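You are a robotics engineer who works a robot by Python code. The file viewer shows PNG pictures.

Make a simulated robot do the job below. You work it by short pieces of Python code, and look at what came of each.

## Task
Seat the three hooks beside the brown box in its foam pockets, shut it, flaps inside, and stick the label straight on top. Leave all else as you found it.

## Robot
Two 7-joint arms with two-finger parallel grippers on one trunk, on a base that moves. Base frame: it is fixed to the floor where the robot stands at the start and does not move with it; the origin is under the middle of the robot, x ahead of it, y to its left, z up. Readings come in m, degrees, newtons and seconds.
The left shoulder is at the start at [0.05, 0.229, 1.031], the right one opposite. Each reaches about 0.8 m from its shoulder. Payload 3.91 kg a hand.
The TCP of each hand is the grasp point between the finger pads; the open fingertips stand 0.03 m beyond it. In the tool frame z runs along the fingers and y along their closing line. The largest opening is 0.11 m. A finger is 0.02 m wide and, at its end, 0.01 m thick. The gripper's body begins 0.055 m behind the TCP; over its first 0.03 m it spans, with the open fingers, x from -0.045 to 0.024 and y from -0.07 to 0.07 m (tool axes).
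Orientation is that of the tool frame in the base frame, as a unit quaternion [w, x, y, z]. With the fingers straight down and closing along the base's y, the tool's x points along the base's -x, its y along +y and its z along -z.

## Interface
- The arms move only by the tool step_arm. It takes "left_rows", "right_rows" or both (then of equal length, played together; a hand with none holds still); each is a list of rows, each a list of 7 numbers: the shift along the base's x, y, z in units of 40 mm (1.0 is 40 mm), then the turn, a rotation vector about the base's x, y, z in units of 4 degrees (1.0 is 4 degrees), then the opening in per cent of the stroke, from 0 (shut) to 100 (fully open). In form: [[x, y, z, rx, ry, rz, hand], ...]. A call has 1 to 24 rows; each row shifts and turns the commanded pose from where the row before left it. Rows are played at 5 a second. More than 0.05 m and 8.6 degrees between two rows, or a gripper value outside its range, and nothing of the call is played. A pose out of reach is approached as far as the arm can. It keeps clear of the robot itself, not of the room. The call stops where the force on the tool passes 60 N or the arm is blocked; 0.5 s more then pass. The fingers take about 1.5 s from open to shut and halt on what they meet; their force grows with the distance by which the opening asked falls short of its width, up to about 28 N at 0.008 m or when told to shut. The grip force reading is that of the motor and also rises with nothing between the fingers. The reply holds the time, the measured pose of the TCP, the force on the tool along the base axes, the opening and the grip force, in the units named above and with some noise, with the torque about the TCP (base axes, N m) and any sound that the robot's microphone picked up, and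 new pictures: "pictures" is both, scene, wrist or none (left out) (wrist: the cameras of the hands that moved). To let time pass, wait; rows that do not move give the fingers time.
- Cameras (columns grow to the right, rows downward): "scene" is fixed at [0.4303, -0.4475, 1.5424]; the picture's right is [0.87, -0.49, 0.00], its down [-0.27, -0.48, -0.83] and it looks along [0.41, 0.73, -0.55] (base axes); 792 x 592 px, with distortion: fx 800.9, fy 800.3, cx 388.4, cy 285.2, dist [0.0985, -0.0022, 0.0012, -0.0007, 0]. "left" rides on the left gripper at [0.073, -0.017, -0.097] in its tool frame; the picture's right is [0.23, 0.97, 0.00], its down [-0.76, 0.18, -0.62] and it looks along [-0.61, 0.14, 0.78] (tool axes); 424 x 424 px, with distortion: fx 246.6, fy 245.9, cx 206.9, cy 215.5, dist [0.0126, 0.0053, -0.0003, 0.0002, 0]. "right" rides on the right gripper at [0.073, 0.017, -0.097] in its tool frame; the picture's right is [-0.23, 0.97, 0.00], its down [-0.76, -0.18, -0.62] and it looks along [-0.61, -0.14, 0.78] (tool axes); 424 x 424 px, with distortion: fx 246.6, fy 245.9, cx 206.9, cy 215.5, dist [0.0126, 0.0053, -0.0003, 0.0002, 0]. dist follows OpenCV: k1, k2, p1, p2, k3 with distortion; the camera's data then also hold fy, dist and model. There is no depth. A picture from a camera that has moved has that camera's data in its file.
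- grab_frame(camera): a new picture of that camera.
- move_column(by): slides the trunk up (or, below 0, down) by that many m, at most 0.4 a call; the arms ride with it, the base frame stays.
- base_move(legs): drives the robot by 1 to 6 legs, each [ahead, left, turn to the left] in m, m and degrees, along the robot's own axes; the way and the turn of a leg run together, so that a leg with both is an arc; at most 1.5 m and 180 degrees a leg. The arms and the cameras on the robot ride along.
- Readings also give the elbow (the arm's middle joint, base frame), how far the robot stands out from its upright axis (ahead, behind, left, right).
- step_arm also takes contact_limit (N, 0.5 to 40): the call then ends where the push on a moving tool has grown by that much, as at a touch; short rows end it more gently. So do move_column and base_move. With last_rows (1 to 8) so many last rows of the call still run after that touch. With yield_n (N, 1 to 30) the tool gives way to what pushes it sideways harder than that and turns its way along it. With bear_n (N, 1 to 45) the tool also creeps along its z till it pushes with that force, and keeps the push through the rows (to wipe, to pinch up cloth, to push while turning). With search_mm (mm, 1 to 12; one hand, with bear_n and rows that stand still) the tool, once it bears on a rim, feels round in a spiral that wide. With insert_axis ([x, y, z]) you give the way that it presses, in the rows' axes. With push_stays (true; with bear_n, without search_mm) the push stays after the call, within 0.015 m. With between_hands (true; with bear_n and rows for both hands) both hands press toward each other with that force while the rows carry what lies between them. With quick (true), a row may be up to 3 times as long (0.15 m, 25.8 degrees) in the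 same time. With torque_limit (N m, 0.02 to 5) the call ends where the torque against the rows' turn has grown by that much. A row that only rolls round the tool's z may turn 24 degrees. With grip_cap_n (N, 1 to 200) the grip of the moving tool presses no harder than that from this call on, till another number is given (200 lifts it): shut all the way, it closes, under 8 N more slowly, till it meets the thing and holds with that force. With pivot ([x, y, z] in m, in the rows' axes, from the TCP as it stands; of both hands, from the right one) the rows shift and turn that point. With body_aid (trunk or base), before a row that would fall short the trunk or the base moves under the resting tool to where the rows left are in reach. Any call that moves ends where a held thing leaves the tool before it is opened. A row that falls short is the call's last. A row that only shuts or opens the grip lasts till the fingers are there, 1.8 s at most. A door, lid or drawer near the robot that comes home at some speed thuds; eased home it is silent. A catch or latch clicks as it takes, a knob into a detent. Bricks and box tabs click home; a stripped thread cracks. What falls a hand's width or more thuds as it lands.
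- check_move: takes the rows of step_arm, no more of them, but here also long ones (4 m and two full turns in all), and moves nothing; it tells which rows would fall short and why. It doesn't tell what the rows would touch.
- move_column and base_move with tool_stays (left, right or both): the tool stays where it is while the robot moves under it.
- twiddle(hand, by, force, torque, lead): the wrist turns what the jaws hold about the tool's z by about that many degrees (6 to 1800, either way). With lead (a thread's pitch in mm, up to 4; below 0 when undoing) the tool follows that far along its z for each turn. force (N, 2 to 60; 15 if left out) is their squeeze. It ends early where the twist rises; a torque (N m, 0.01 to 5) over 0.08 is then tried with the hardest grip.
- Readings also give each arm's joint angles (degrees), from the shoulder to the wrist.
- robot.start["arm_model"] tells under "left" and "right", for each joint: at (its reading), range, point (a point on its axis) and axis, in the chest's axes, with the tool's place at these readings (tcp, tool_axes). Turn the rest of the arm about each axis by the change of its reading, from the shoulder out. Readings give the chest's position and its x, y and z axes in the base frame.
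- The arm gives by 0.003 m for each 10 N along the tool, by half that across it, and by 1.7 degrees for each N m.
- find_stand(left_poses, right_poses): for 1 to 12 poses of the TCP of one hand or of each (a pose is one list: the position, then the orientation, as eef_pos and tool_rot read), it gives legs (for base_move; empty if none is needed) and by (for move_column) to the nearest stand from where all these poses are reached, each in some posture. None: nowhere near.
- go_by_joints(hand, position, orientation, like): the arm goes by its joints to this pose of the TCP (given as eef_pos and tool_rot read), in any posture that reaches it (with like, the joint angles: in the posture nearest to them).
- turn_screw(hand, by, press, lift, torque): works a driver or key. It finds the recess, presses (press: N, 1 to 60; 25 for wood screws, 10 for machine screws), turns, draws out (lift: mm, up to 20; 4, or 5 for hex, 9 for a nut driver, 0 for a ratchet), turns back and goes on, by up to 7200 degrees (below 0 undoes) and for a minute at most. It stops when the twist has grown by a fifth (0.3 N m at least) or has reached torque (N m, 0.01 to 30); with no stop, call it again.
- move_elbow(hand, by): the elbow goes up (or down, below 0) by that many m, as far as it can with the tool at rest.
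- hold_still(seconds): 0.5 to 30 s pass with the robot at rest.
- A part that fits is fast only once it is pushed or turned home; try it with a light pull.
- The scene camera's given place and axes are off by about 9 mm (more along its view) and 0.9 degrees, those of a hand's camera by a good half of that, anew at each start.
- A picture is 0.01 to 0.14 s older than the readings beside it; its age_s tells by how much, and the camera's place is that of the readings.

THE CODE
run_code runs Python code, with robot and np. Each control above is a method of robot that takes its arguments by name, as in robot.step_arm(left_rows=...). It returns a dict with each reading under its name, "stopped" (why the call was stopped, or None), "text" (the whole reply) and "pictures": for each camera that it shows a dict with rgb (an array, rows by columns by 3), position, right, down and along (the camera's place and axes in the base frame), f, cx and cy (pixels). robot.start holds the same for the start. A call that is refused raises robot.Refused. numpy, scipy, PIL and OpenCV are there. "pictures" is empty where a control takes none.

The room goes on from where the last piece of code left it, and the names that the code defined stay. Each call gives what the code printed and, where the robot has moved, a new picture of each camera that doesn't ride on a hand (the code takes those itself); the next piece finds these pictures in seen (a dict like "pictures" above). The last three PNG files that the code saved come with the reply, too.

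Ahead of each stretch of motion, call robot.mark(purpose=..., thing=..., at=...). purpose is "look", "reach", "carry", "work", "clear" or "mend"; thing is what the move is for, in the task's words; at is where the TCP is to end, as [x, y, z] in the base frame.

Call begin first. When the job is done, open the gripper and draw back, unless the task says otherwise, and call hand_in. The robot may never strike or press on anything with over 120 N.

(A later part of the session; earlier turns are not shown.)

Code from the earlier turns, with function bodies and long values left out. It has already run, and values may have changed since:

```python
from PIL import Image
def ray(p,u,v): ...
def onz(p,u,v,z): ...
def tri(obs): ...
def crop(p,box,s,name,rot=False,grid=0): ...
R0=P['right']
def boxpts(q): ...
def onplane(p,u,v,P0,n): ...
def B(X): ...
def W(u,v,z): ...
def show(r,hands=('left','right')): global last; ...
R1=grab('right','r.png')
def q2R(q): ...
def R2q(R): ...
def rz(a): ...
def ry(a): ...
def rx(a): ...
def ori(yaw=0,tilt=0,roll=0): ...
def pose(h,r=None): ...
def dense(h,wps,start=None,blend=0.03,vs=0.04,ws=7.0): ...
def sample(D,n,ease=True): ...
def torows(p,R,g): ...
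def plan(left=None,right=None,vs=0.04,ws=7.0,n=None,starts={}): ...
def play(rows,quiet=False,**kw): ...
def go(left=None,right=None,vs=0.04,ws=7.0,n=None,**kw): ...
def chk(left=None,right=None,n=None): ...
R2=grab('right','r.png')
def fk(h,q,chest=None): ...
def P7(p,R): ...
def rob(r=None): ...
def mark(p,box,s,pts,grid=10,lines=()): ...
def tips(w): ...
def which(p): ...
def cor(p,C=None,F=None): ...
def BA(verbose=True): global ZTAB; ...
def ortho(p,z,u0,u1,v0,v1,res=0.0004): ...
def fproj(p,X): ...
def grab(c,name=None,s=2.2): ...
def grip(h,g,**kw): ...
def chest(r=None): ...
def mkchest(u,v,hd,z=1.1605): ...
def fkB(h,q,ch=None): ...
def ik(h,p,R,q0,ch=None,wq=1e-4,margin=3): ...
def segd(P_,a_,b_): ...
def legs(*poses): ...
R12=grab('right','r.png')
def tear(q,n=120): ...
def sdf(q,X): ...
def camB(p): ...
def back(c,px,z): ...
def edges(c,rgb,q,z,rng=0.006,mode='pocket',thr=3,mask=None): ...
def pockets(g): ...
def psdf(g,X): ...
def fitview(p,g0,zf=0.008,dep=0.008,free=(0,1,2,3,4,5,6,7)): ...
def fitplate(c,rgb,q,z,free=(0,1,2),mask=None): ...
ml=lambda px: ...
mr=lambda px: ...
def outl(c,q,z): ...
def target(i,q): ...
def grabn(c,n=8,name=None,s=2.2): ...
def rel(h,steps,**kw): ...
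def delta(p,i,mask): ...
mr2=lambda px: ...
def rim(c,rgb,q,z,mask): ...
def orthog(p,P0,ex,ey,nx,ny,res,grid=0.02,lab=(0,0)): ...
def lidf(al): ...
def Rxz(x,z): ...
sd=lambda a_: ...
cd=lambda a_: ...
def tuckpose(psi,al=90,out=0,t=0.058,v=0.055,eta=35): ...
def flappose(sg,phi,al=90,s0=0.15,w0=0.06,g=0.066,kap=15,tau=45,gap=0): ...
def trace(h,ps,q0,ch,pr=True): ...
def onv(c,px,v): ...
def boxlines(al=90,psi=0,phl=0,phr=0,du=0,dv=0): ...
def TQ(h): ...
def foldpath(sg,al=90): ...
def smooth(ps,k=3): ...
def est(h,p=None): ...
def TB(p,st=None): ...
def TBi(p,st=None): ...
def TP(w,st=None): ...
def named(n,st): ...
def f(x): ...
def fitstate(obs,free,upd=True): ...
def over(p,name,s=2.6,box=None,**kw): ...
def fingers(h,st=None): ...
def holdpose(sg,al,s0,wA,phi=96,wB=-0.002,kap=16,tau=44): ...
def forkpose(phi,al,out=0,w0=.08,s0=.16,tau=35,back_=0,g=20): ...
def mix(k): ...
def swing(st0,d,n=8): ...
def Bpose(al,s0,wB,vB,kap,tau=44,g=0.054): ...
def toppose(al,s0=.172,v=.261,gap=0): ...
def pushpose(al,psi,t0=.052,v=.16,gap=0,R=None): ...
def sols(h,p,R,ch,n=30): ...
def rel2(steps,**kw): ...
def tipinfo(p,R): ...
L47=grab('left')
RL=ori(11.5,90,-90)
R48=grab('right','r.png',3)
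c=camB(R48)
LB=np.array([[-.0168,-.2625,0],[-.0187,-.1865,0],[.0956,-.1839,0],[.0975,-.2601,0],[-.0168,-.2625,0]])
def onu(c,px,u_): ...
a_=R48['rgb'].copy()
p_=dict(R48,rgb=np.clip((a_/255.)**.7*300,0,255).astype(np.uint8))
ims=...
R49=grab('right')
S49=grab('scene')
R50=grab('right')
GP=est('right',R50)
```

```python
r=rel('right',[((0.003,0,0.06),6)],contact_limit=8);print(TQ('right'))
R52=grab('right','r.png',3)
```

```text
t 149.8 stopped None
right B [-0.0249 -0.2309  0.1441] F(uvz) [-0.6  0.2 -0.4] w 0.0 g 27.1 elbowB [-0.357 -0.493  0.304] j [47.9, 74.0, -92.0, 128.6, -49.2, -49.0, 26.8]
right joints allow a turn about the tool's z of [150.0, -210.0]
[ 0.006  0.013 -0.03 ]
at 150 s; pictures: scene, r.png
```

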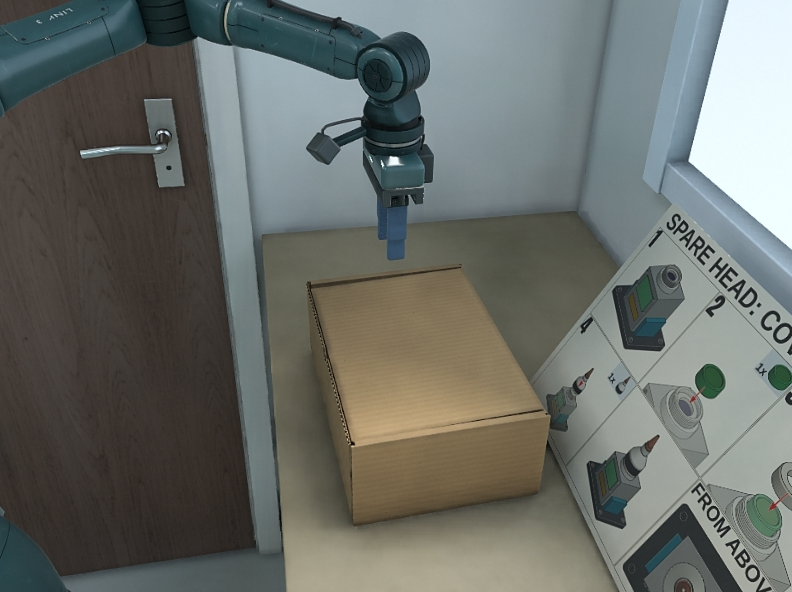

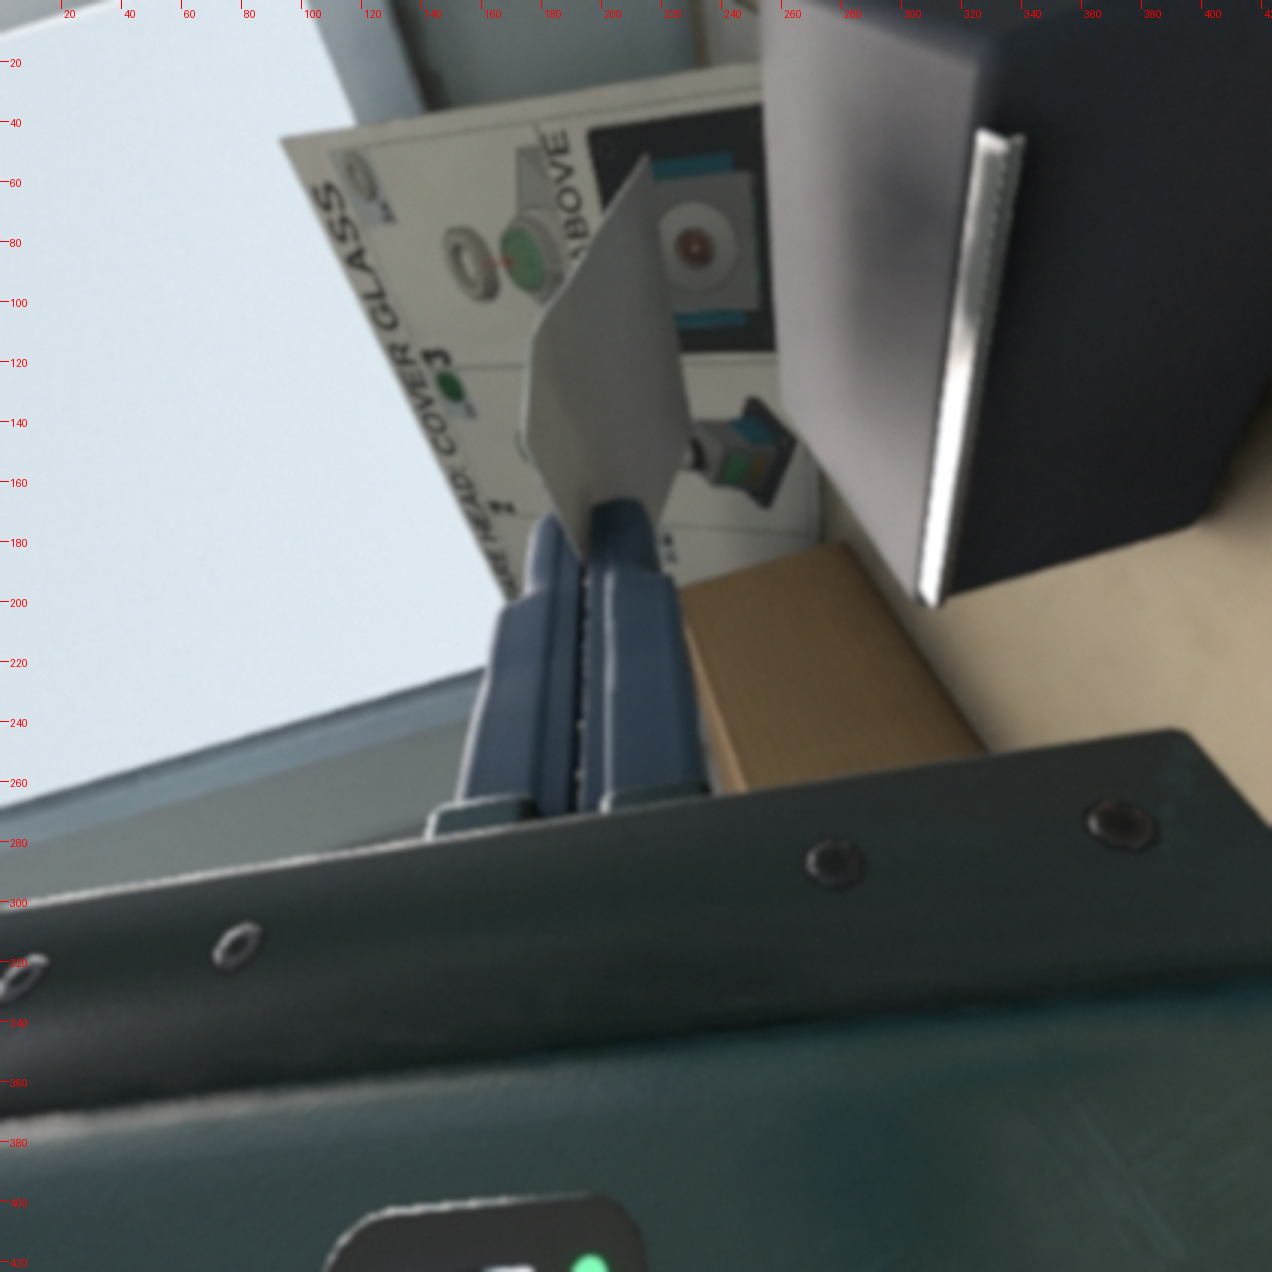

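```python
c=camB(R52);print(onv(c,(215,51),-.2601),onv(c,(230,141),-.1839),onv(c,(175,149),-.2625),R52['tool'][0])
RP=rz(2.4)*ry(8)*RL
wr=[((-0.005,-0.10,0.19),rz(1)*ry(8)*RL),((0.04,0.12,0.19),RP),((0.0493,0.166,0.173),RP)]
chk(right=wr+[((0.0493,0.166,0.13),)])
r=play(plan(right=wr,vs=0.035,starts={'right':est('right',R52)}))
R53=grab('right','r.png');L53=grab('left','l.png',3);S53=grab('scene')
crop(S53,(260,200,560,540),3.5,'s.png',grid=10)
```

```text
[ 0.0959 -0.2601  0.1044] [ 0.0972 -0.1839  0.1039] [-0.0121 -0.2625  0.1456] [-0.023  -0.2307  0.1447]
every row is in reach
t 152.9 stopped None
right B [0.0475 0.1659 0.1748] F(uvz) [0.4 0.1 0.2] w 0.0 g 26.8 elbowB [-0.153 -0.181  0.211] j [57.9, -2.0, -91.2, 90.7, -23.6, -75.5, -0.5]
right joints allow a turn about the tool's z of [120.0, -220.0]
at 153 s; pictures: scene, r.png, l.png, s.png
```

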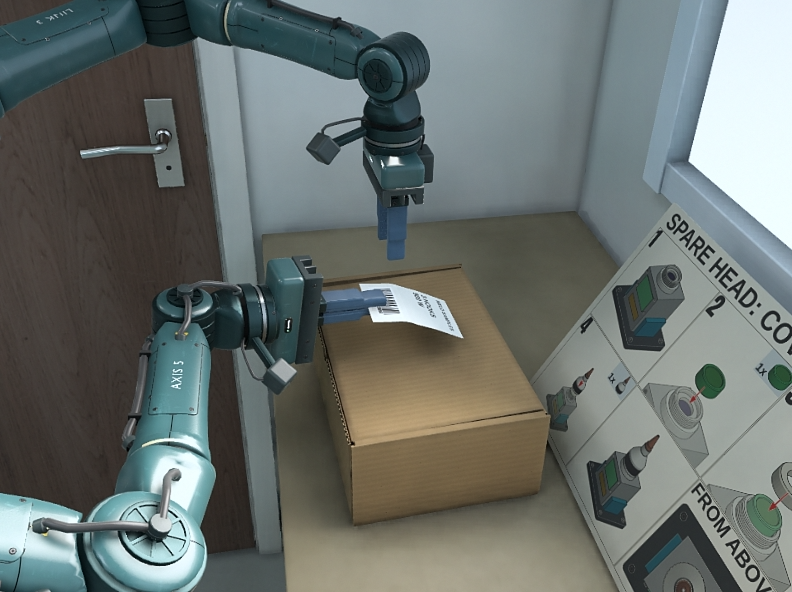

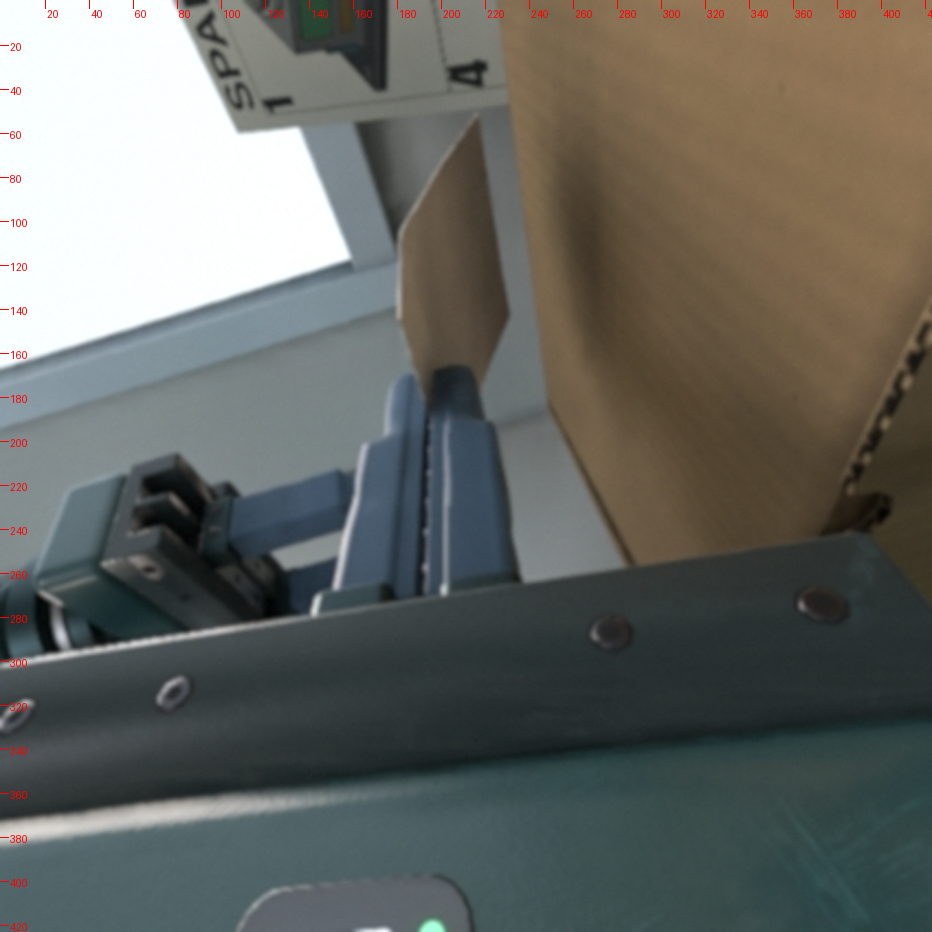

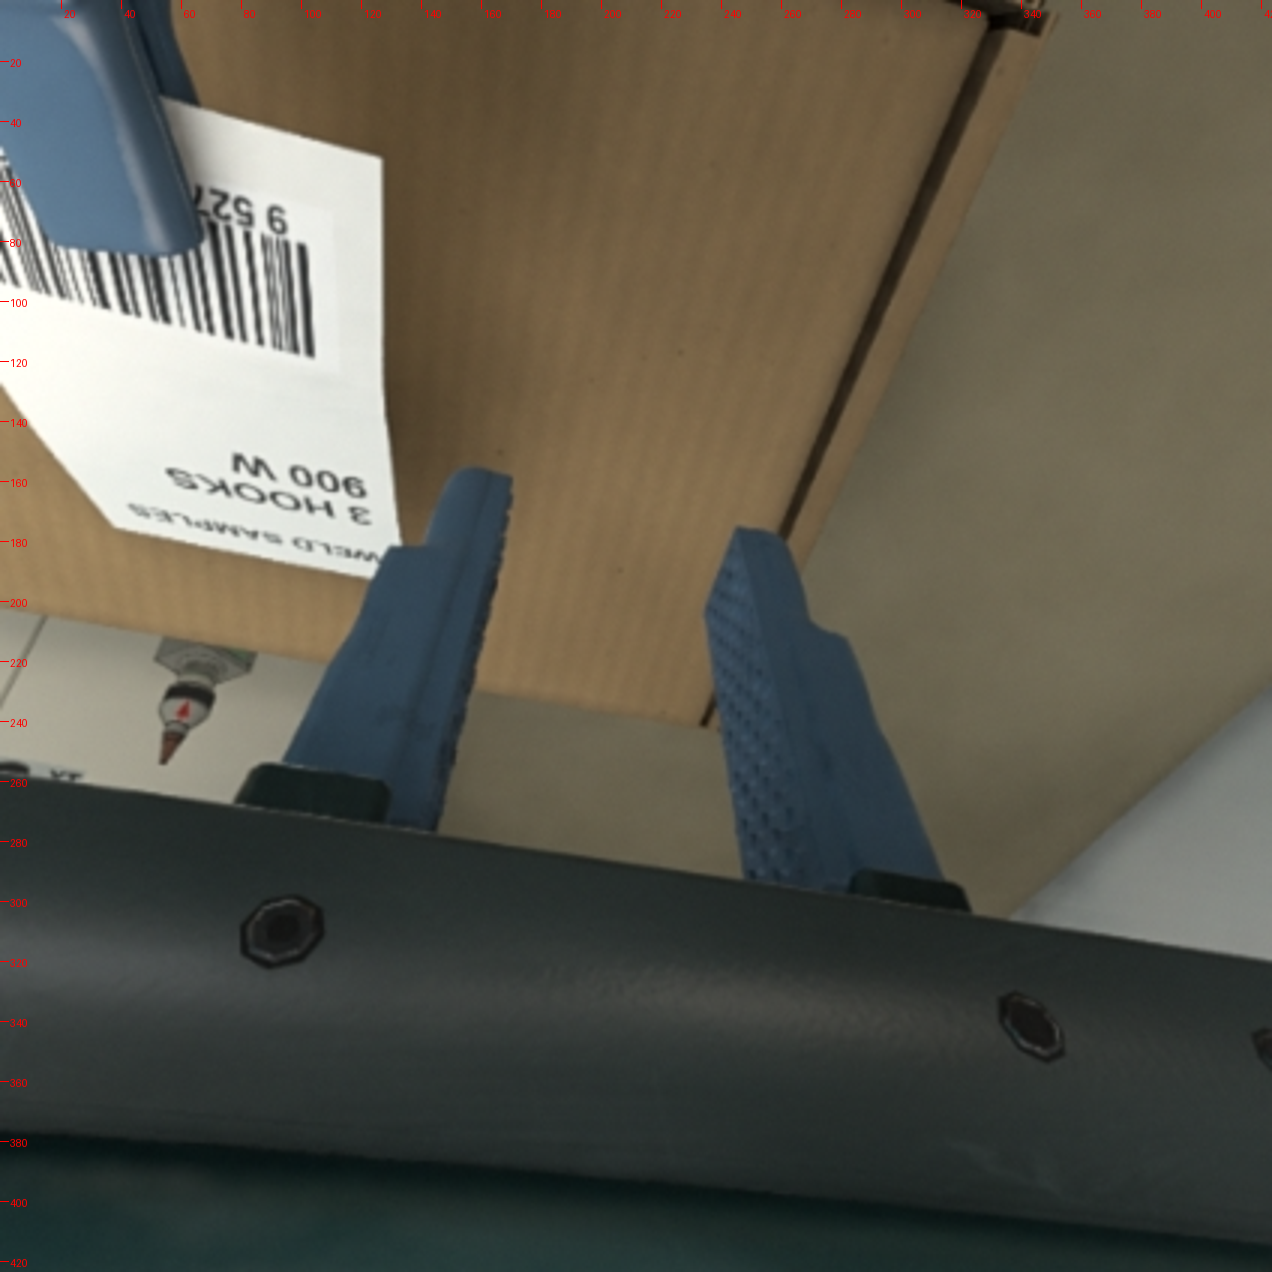

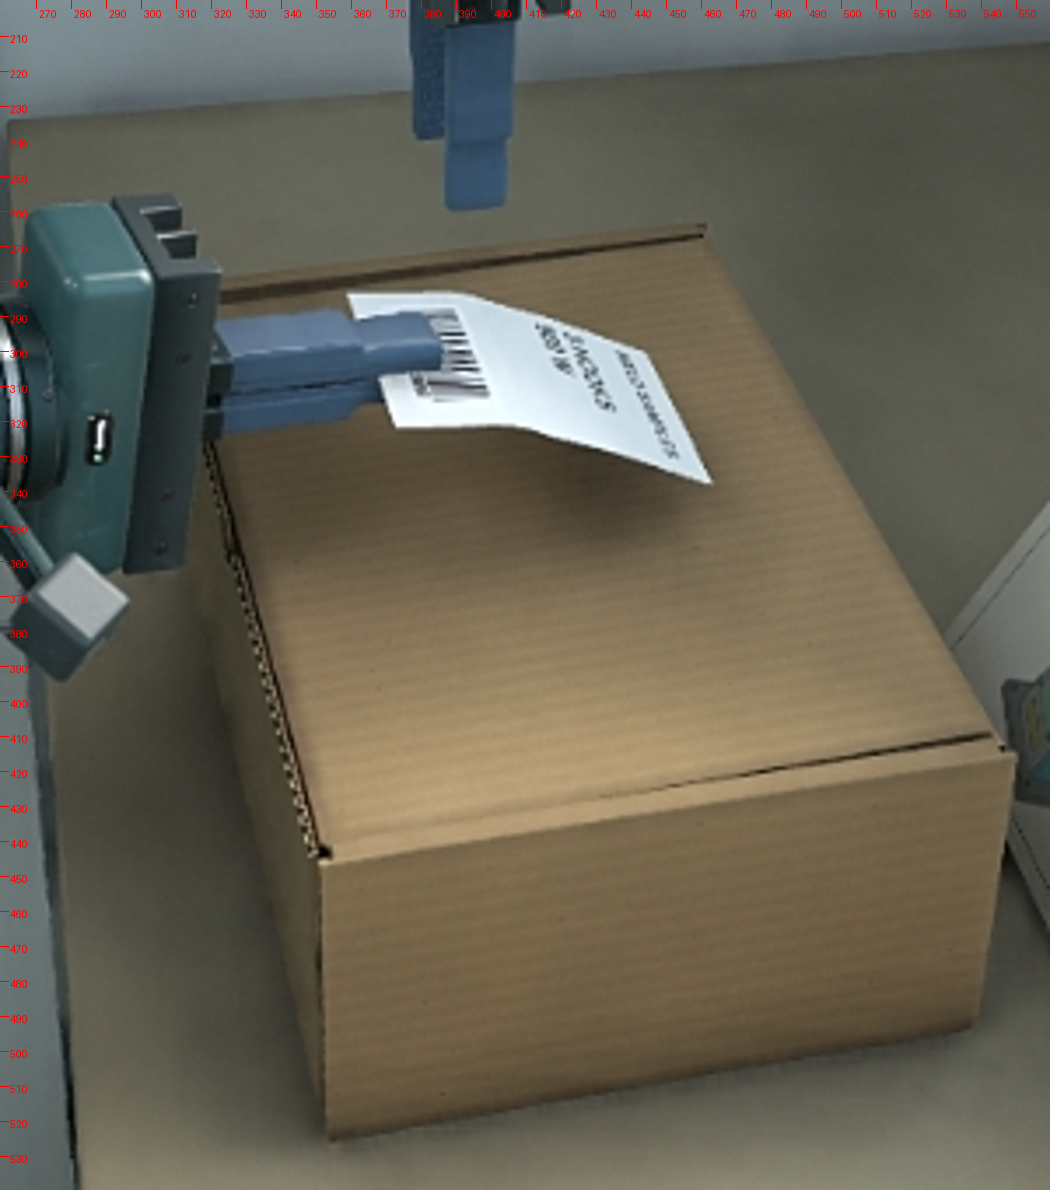

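```python
import inspect
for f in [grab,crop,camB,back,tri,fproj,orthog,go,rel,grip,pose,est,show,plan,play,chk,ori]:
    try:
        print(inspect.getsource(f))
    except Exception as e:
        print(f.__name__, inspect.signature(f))
print(pose('right')); print(pose('left'))
S54=grab('scene','S54',1); L54=grab('left','L54',2); R54=grab('right','R54',2)
```

```text
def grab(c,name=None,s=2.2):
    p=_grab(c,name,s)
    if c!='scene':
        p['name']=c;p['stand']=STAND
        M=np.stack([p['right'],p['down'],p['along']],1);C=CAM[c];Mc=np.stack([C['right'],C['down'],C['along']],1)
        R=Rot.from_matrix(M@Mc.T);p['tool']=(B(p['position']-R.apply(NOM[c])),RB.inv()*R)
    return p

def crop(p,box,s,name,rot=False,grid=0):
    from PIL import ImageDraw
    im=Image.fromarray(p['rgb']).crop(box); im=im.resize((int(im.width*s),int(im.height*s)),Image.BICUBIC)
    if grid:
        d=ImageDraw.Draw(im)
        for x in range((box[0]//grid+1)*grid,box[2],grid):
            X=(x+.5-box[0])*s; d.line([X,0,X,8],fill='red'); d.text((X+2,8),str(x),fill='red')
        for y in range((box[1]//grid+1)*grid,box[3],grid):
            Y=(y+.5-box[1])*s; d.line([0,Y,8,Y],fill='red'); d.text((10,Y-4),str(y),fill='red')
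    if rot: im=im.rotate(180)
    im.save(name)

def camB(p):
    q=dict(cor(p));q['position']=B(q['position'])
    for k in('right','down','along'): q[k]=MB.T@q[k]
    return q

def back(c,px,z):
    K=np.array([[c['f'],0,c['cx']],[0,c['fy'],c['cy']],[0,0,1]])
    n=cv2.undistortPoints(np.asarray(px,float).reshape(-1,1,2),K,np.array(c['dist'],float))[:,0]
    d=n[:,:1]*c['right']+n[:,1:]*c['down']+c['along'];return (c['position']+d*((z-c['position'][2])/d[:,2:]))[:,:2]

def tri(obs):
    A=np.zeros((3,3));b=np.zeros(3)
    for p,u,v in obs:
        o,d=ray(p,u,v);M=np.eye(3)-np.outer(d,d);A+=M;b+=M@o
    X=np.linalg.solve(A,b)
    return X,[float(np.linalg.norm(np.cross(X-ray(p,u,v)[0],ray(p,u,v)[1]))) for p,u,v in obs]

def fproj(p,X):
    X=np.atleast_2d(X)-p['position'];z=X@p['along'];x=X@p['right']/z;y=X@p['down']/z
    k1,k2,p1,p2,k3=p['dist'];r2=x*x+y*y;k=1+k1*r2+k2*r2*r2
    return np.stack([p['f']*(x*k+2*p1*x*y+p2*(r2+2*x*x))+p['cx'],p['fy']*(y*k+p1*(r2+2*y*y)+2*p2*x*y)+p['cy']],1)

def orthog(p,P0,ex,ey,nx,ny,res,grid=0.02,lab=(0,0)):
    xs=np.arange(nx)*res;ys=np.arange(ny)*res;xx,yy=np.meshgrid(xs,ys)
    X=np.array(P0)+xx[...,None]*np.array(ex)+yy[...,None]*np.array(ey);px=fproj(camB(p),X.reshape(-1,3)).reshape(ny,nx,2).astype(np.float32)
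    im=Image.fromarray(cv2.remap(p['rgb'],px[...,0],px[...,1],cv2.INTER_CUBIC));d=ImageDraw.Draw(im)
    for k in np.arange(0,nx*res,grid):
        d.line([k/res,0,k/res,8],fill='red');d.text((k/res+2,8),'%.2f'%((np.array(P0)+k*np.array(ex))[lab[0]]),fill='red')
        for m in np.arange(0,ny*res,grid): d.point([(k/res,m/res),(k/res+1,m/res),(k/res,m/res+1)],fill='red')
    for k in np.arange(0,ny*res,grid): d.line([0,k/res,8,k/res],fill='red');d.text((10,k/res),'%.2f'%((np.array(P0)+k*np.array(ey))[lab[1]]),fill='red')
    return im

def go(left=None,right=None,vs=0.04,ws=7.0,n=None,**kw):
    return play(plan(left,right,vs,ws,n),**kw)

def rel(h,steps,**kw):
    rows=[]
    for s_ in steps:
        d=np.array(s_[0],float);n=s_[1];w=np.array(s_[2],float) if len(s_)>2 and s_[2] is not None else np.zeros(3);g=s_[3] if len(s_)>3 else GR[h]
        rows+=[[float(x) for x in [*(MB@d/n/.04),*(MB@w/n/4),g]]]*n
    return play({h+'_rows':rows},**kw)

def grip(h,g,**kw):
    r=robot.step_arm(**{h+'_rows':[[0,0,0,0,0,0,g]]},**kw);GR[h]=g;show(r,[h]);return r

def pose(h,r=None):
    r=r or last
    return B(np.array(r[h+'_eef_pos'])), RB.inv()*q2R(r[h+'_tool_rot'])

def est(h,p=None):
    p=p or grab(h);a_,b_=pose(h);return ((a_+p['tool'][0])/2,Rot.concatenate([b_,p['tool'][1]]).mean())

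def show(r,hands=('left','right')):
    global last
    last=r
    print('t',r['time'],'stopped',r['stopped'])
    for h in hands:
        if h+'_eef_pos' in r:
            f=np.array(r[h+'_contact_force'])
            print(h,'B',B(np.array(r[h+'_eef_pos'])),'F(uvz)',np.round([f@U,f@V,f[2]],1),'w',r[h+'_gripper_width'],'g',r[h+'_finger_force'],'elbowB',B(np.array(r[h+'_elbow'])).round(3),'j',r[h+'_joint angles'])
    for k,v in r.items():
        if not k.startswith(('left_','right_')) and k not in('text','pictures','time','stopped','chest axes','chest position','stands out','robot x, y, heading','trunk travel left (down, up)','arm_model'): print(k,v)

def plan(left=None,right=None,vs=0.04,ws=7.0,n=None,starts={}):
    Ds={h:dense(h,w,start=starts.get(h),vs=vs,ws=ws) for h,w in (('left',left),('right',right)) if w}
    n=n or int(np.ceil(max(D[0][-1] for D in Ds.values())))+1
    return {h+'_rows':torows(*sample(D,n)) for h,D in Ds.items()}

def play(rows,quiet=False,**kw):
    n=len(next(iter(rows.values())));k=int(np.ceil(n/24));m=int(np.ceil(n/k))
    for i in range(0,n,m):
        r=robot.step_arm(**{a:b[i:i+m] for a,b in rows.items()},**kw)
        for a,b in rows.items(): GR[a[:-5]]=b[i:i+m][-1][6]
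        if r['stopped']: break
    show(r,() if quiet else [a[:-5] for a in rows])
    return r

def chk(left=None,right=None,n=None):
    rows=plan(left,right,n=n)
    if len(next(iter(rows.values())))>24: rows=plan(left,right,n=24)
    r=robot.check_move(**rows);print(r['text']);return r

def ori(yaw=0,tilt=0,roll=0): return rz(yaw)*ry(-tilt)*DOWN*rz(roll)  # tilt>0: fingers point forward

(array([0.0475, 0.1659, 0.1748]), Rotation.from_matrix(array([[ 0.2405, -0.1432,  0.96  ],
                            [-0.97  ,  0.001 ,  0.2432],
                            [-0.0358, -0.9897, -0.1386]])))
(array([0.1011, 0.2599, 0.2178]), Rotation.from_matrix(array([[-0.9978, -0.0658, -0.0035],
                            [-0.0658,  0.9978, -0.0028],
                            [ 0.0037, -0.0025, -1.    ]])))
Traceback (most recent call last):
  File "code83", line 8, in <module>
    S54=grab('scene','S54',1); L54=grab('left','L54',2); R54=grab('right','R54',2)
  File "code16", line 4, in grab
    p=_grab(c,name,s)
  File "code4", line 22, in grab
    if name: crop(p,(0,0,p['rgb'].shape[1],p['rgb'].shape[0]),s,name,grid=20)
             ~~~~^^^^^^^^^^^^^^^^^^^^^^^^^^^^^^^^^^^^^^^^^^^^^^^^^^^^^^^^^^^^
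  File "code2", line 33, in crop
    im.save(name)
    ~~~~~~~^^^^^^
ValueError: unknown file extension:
at 153 s; pictures: none, as the robot has not moved
```

```python
S54=grab('scene','S54.png',1.6); L54=grab('left','L54.png',2.2); R54=grab('right','R54.png',2.2)
```

```text
at 153 s; pictures: S54.png, L54.png, R54.png
```

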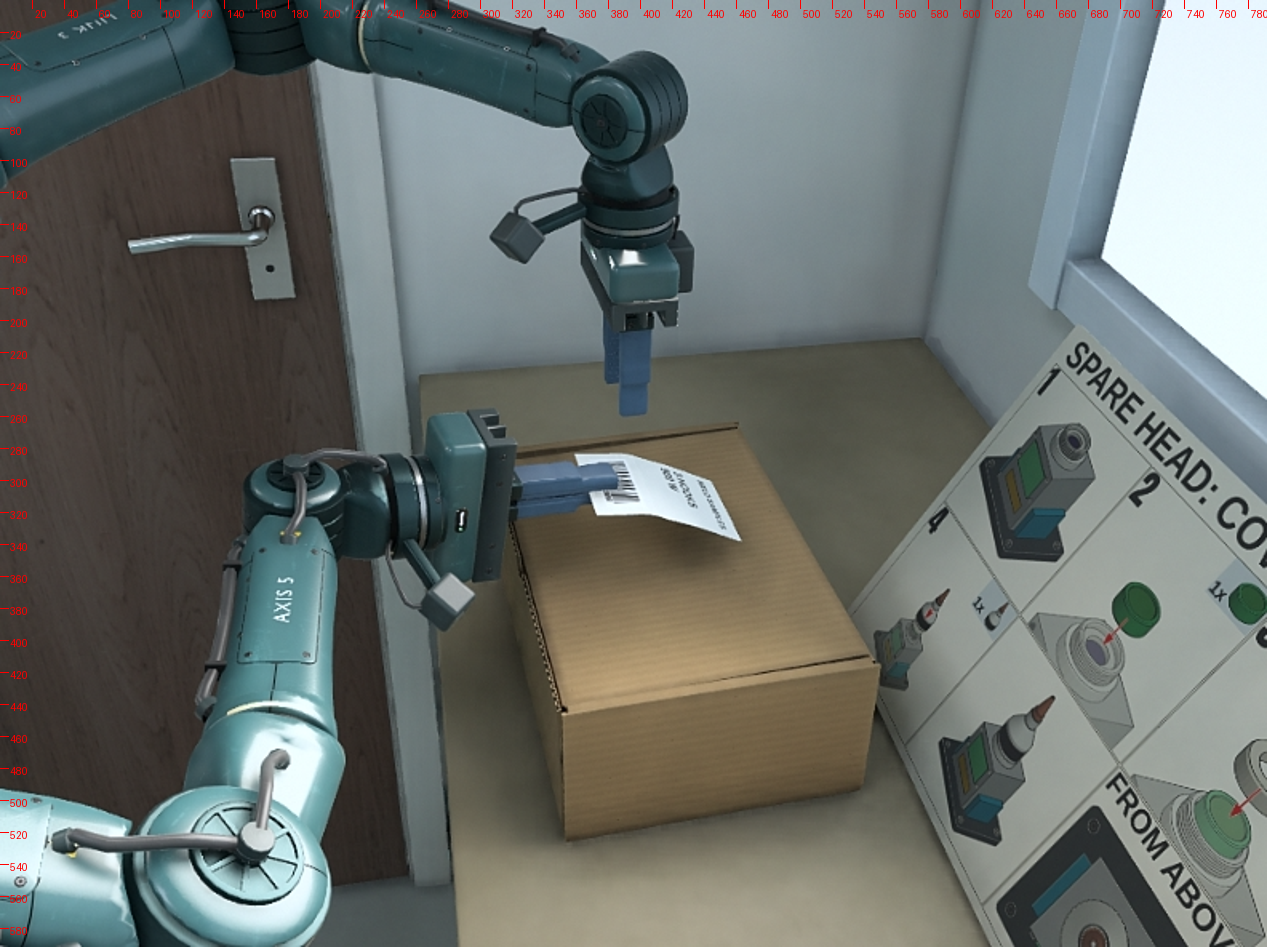

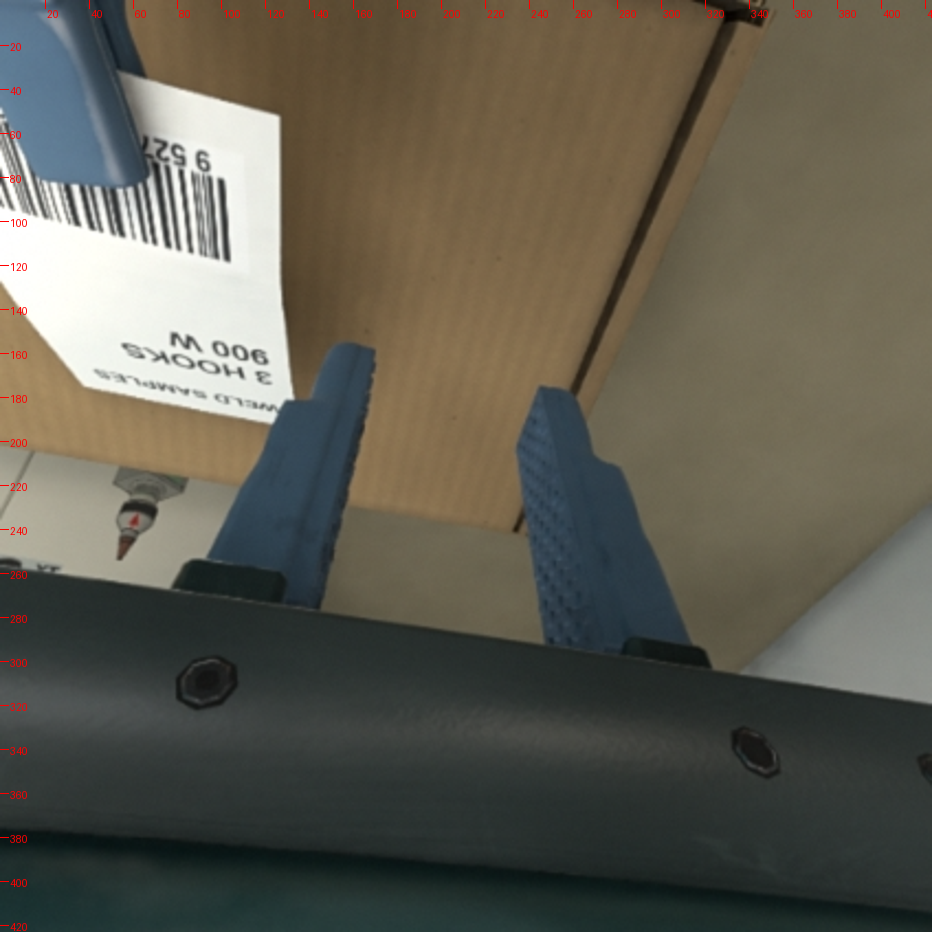

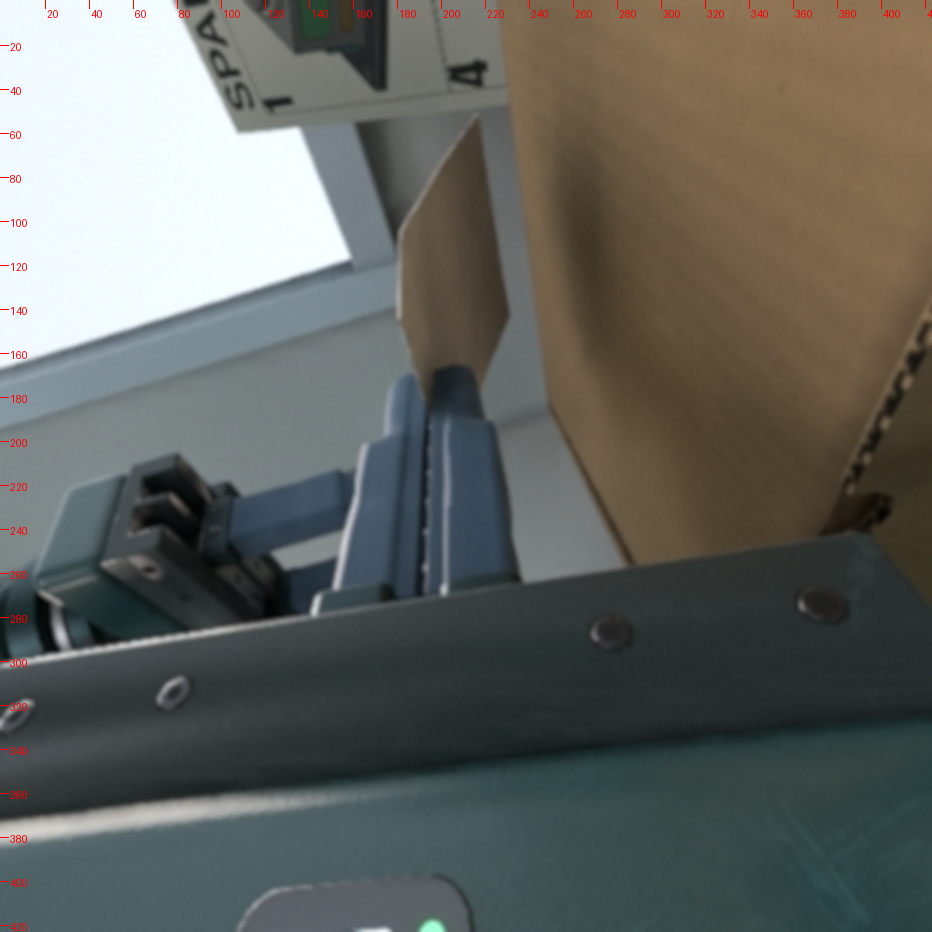

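```python
cS,cL,cR=camB(S54),camB(L54),camB(R54)
NL=tri([(cS,358.5,283),(cL,127,52)]);NR=tri([(cS,372,321.5),(cR,180,144)])
FL=tri([(cS,444,300),(cR,231,141)]);FR=tri([(cS,463,338),(cL,38,175),(cR,216,51)])
for n,x in zip('NL NR FL FR'.split(),(NL,NR,FL,FR)): print(n,x[0].round(4),np.round(x[1],4))
def yawof(a,b): d=b-a; return np.degrees(np.arctan2(d[1],d[0]))
print('near edge',yawof(NR[0],NL[0])-90,'far edge',yawof(FR[0],FL[0])-90,'left',yawof(NL[0],FL[0]),'right',yawof(NR[0],FR[0]))
# single camera checks
for z,pp,nm in((0.172,[[54,32],[127,52]],'near'),(0.133,[[38,175],[123,192]],'far'),(0.108,[[0,202],[235,242]],'box back'),(0.108,[[332,8],[235,240]],'box left')):
    P=back(cL,pp,z);print('L',nm,P.round(4).tolist(),yawof(P[0],P[1]))
for z,pp,nm in((0.172,[[372,321.5],[358.5,283]],'near'),(0.133,[[463,338],[444,300]],'far'),(0.108,[[546,410],[461,266]],'box back'),(0.108,[[354,444],[546,411]],'box right')):
    P=back(cS,pp,z);print('S',nm,P.round(4).tolist(),yawof(P[0],P[1]))
crop(S54,(300,250,570,460),4.5,'c1.png',grid=10)
crop(L54,(0,0,200,230),4.5,'c2.png',grid=10)
crop(R54,(150,30,270,200),6,'c3.png',grid=10)
```

```text
NL [0.0552 0.209  0.1706] [0.0002 0.0002]
NR [0.0585 0.1299 0.1727] [0.001 0.001]
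FL [0.1585 0.2116 0.1351] [0.001 0.001]
FR [0.1648 0.1403 0.1326] [0.0026 0.0009 0.0026]
near edge 2.4106884400561768 far edge 5.049310783435573 left 1.4893928051190688 right 5.595185842918235
L near [[0.0575, 0.1786], [0.0552, 0.2093]] 94.3506558657105
L far [[0.1642, 0.1415], [0.1604, 0.2066]] 93.36923658379413
L box back [[0.2259, 0.0892], [0.2084, 0.3267]] 94.20251792799777
L box left [[0.0063, 0.3112], [0.2056, 0.3256]] 4.117575697267228
S near [[0.059, 0.1293], [0.0547, 0.2067]] 93.17734229541468
S far [[0.1637, 0.1356], [0.1593, 0.2131]] 93.24266266490747
S box back [[0.229, 0.0332], [0.2092, 0.3246]] 93.87465339434998
S box right [[0.0238, 0.0145], [0.2284, 0.0318]] 4.820984648283611
at 153 s; pictures: c1.png, c2.png, c3.png
```

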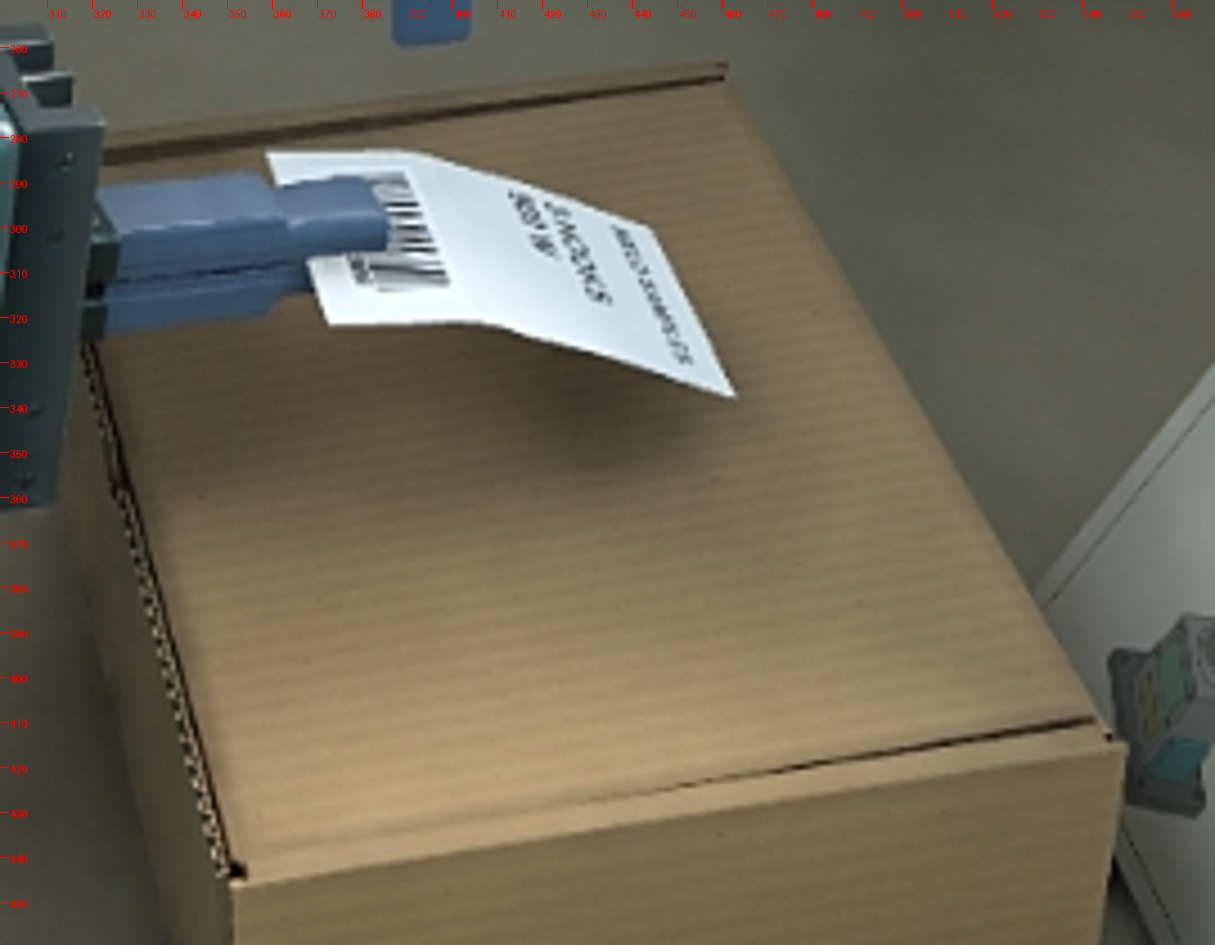

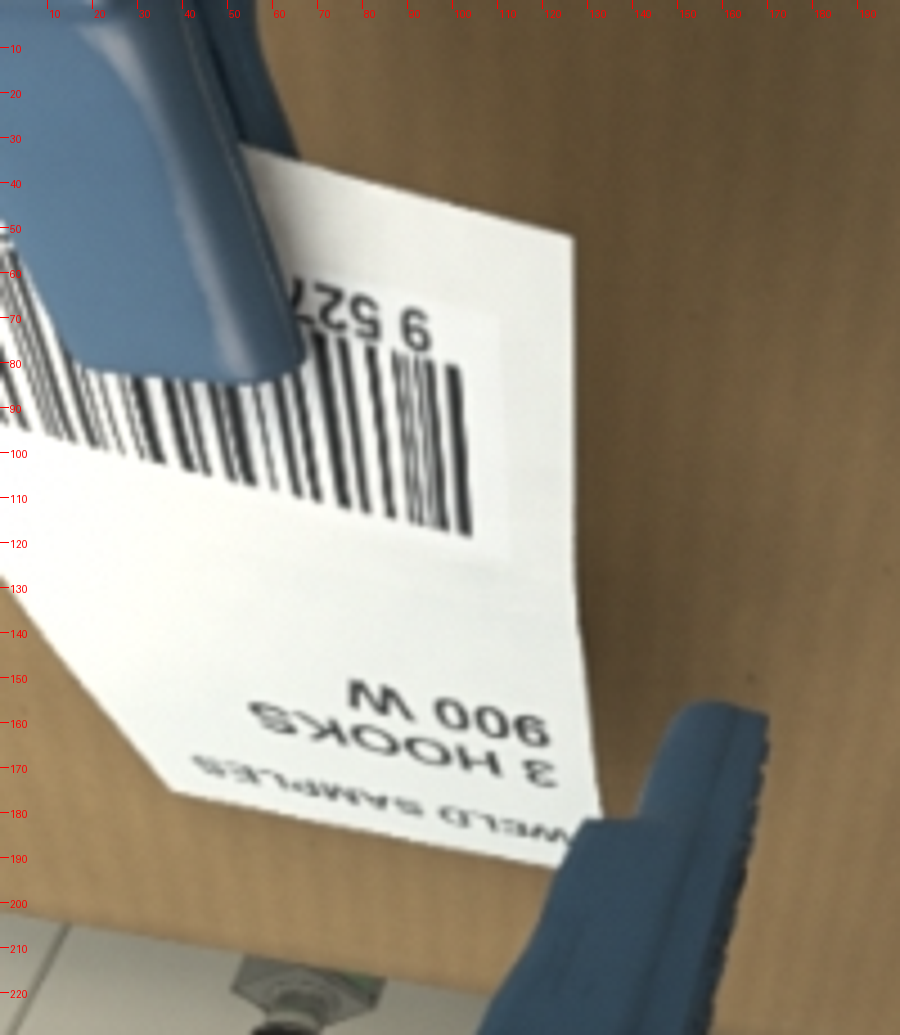

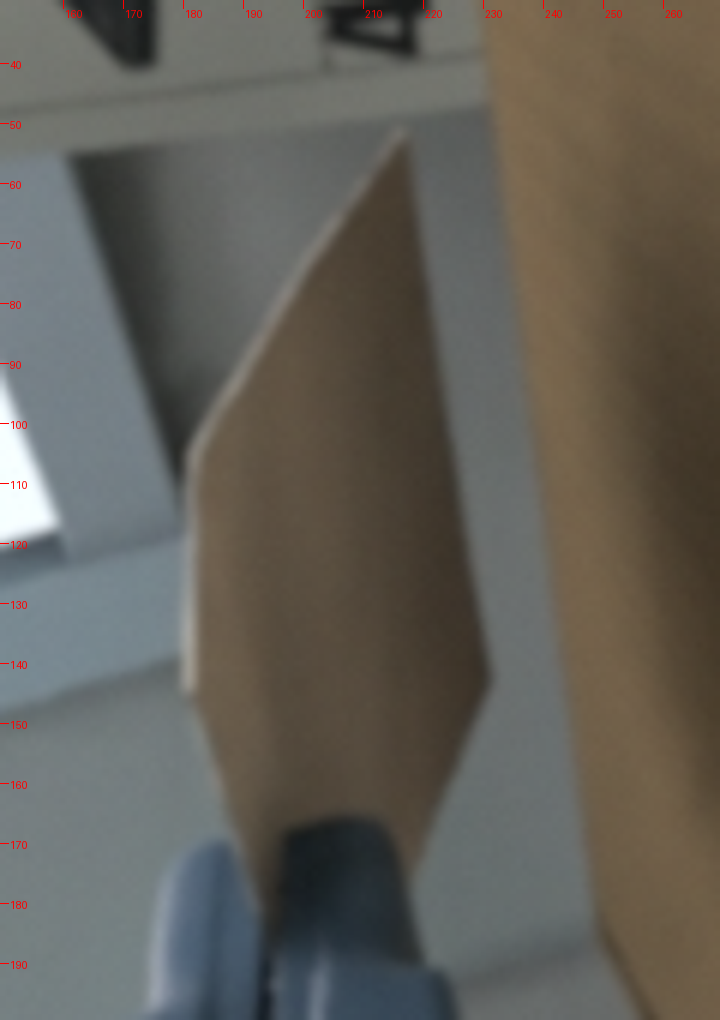

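```python
pR,RR_=pose('right')
RP2=rz(0.5)*RR_
robot.mark(purpose='carry',thing='label',at=W(0.050,0.166,0.130).tolist())
wr=[((0.055,0.1665,0.151),RP2,0,0.5),((0.050,0.166,0.130),RP2,0,0.25)]
wl=[((0.145,0.205,0.205),ori(4),34,1),((0.153,0.177,0.165),ori(4),34,0.6)]
rows=plan(wl,wr,vs=0.016)
print(len(rows['left_rows']));print(np.round(rows['right_rows'],2))
print(robot.check_move(**rows)['text'])
```

```text
2
[[ 0.17 -0.05 -0.64 -0.    0.    0.12  0.  ]
 [-0.11  0.03 -0.48  0.    0.    0.    0.  ]]
every row is in reach
at 153 s; pictures: scene
```

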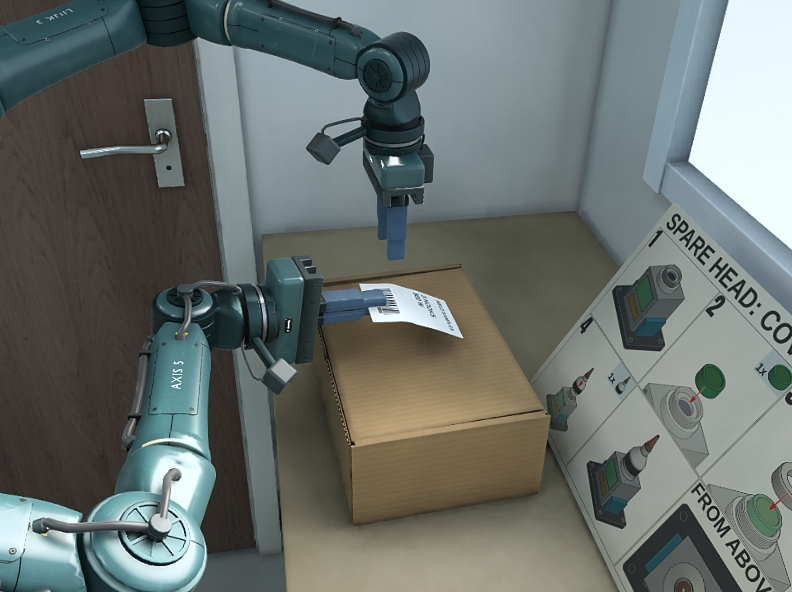

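```python
wr=[((0.055,0.1665,0.151),RP2,0,0.007),((0.050,0.166,0.130),RP2,0,0.004)]
wl=[((0.145,0.195,0.200),ori(4),34,0.016),((0.153,0.177,0.165),ori(4),34,0.010)]
rows=plan(wl,wr)
print(len(rows['left_rows']))
robot.mark(purpose='carry',thing='label',at=W(0.050,0.166,0.130).tolist())
r=play(rows)
S55=grab('scene'); L55=grab('left','L55.png',2.2); R55=grab('right','R55.png',2.2)
crop(S55,(240,220,580,480),3.6,'c1.png',grid=10)
```

```text
11
t 155.5 stopped None
left B [0.1524 0.1786 0.1654] F(uvz) [ 0.3 -0.1  0.1] w 0.0391 g 0.0 elbowB [-0.094  0.348  0.404] j [97.2, 23.1, -108.8, 60.7, 103.8, -79.3, 42.4]
right B [0.0519 0.1673 0.1288] F(uvz) [ 0.2  0.2 -0.9] w 0.0 g 27.6 elbowB [-0.165 -0.178  0.194] j [54.1, -2.3, -93.9, 84.6, -28.8, -71.1, 4.6]
left joints allow a turn about the tool's z of [210.0, -130.0]
right joints allow a turn about the tool's z of [130.0, -220.0]
at 156 s; pictures: scene, L55.png, R55.png, c1.png
```

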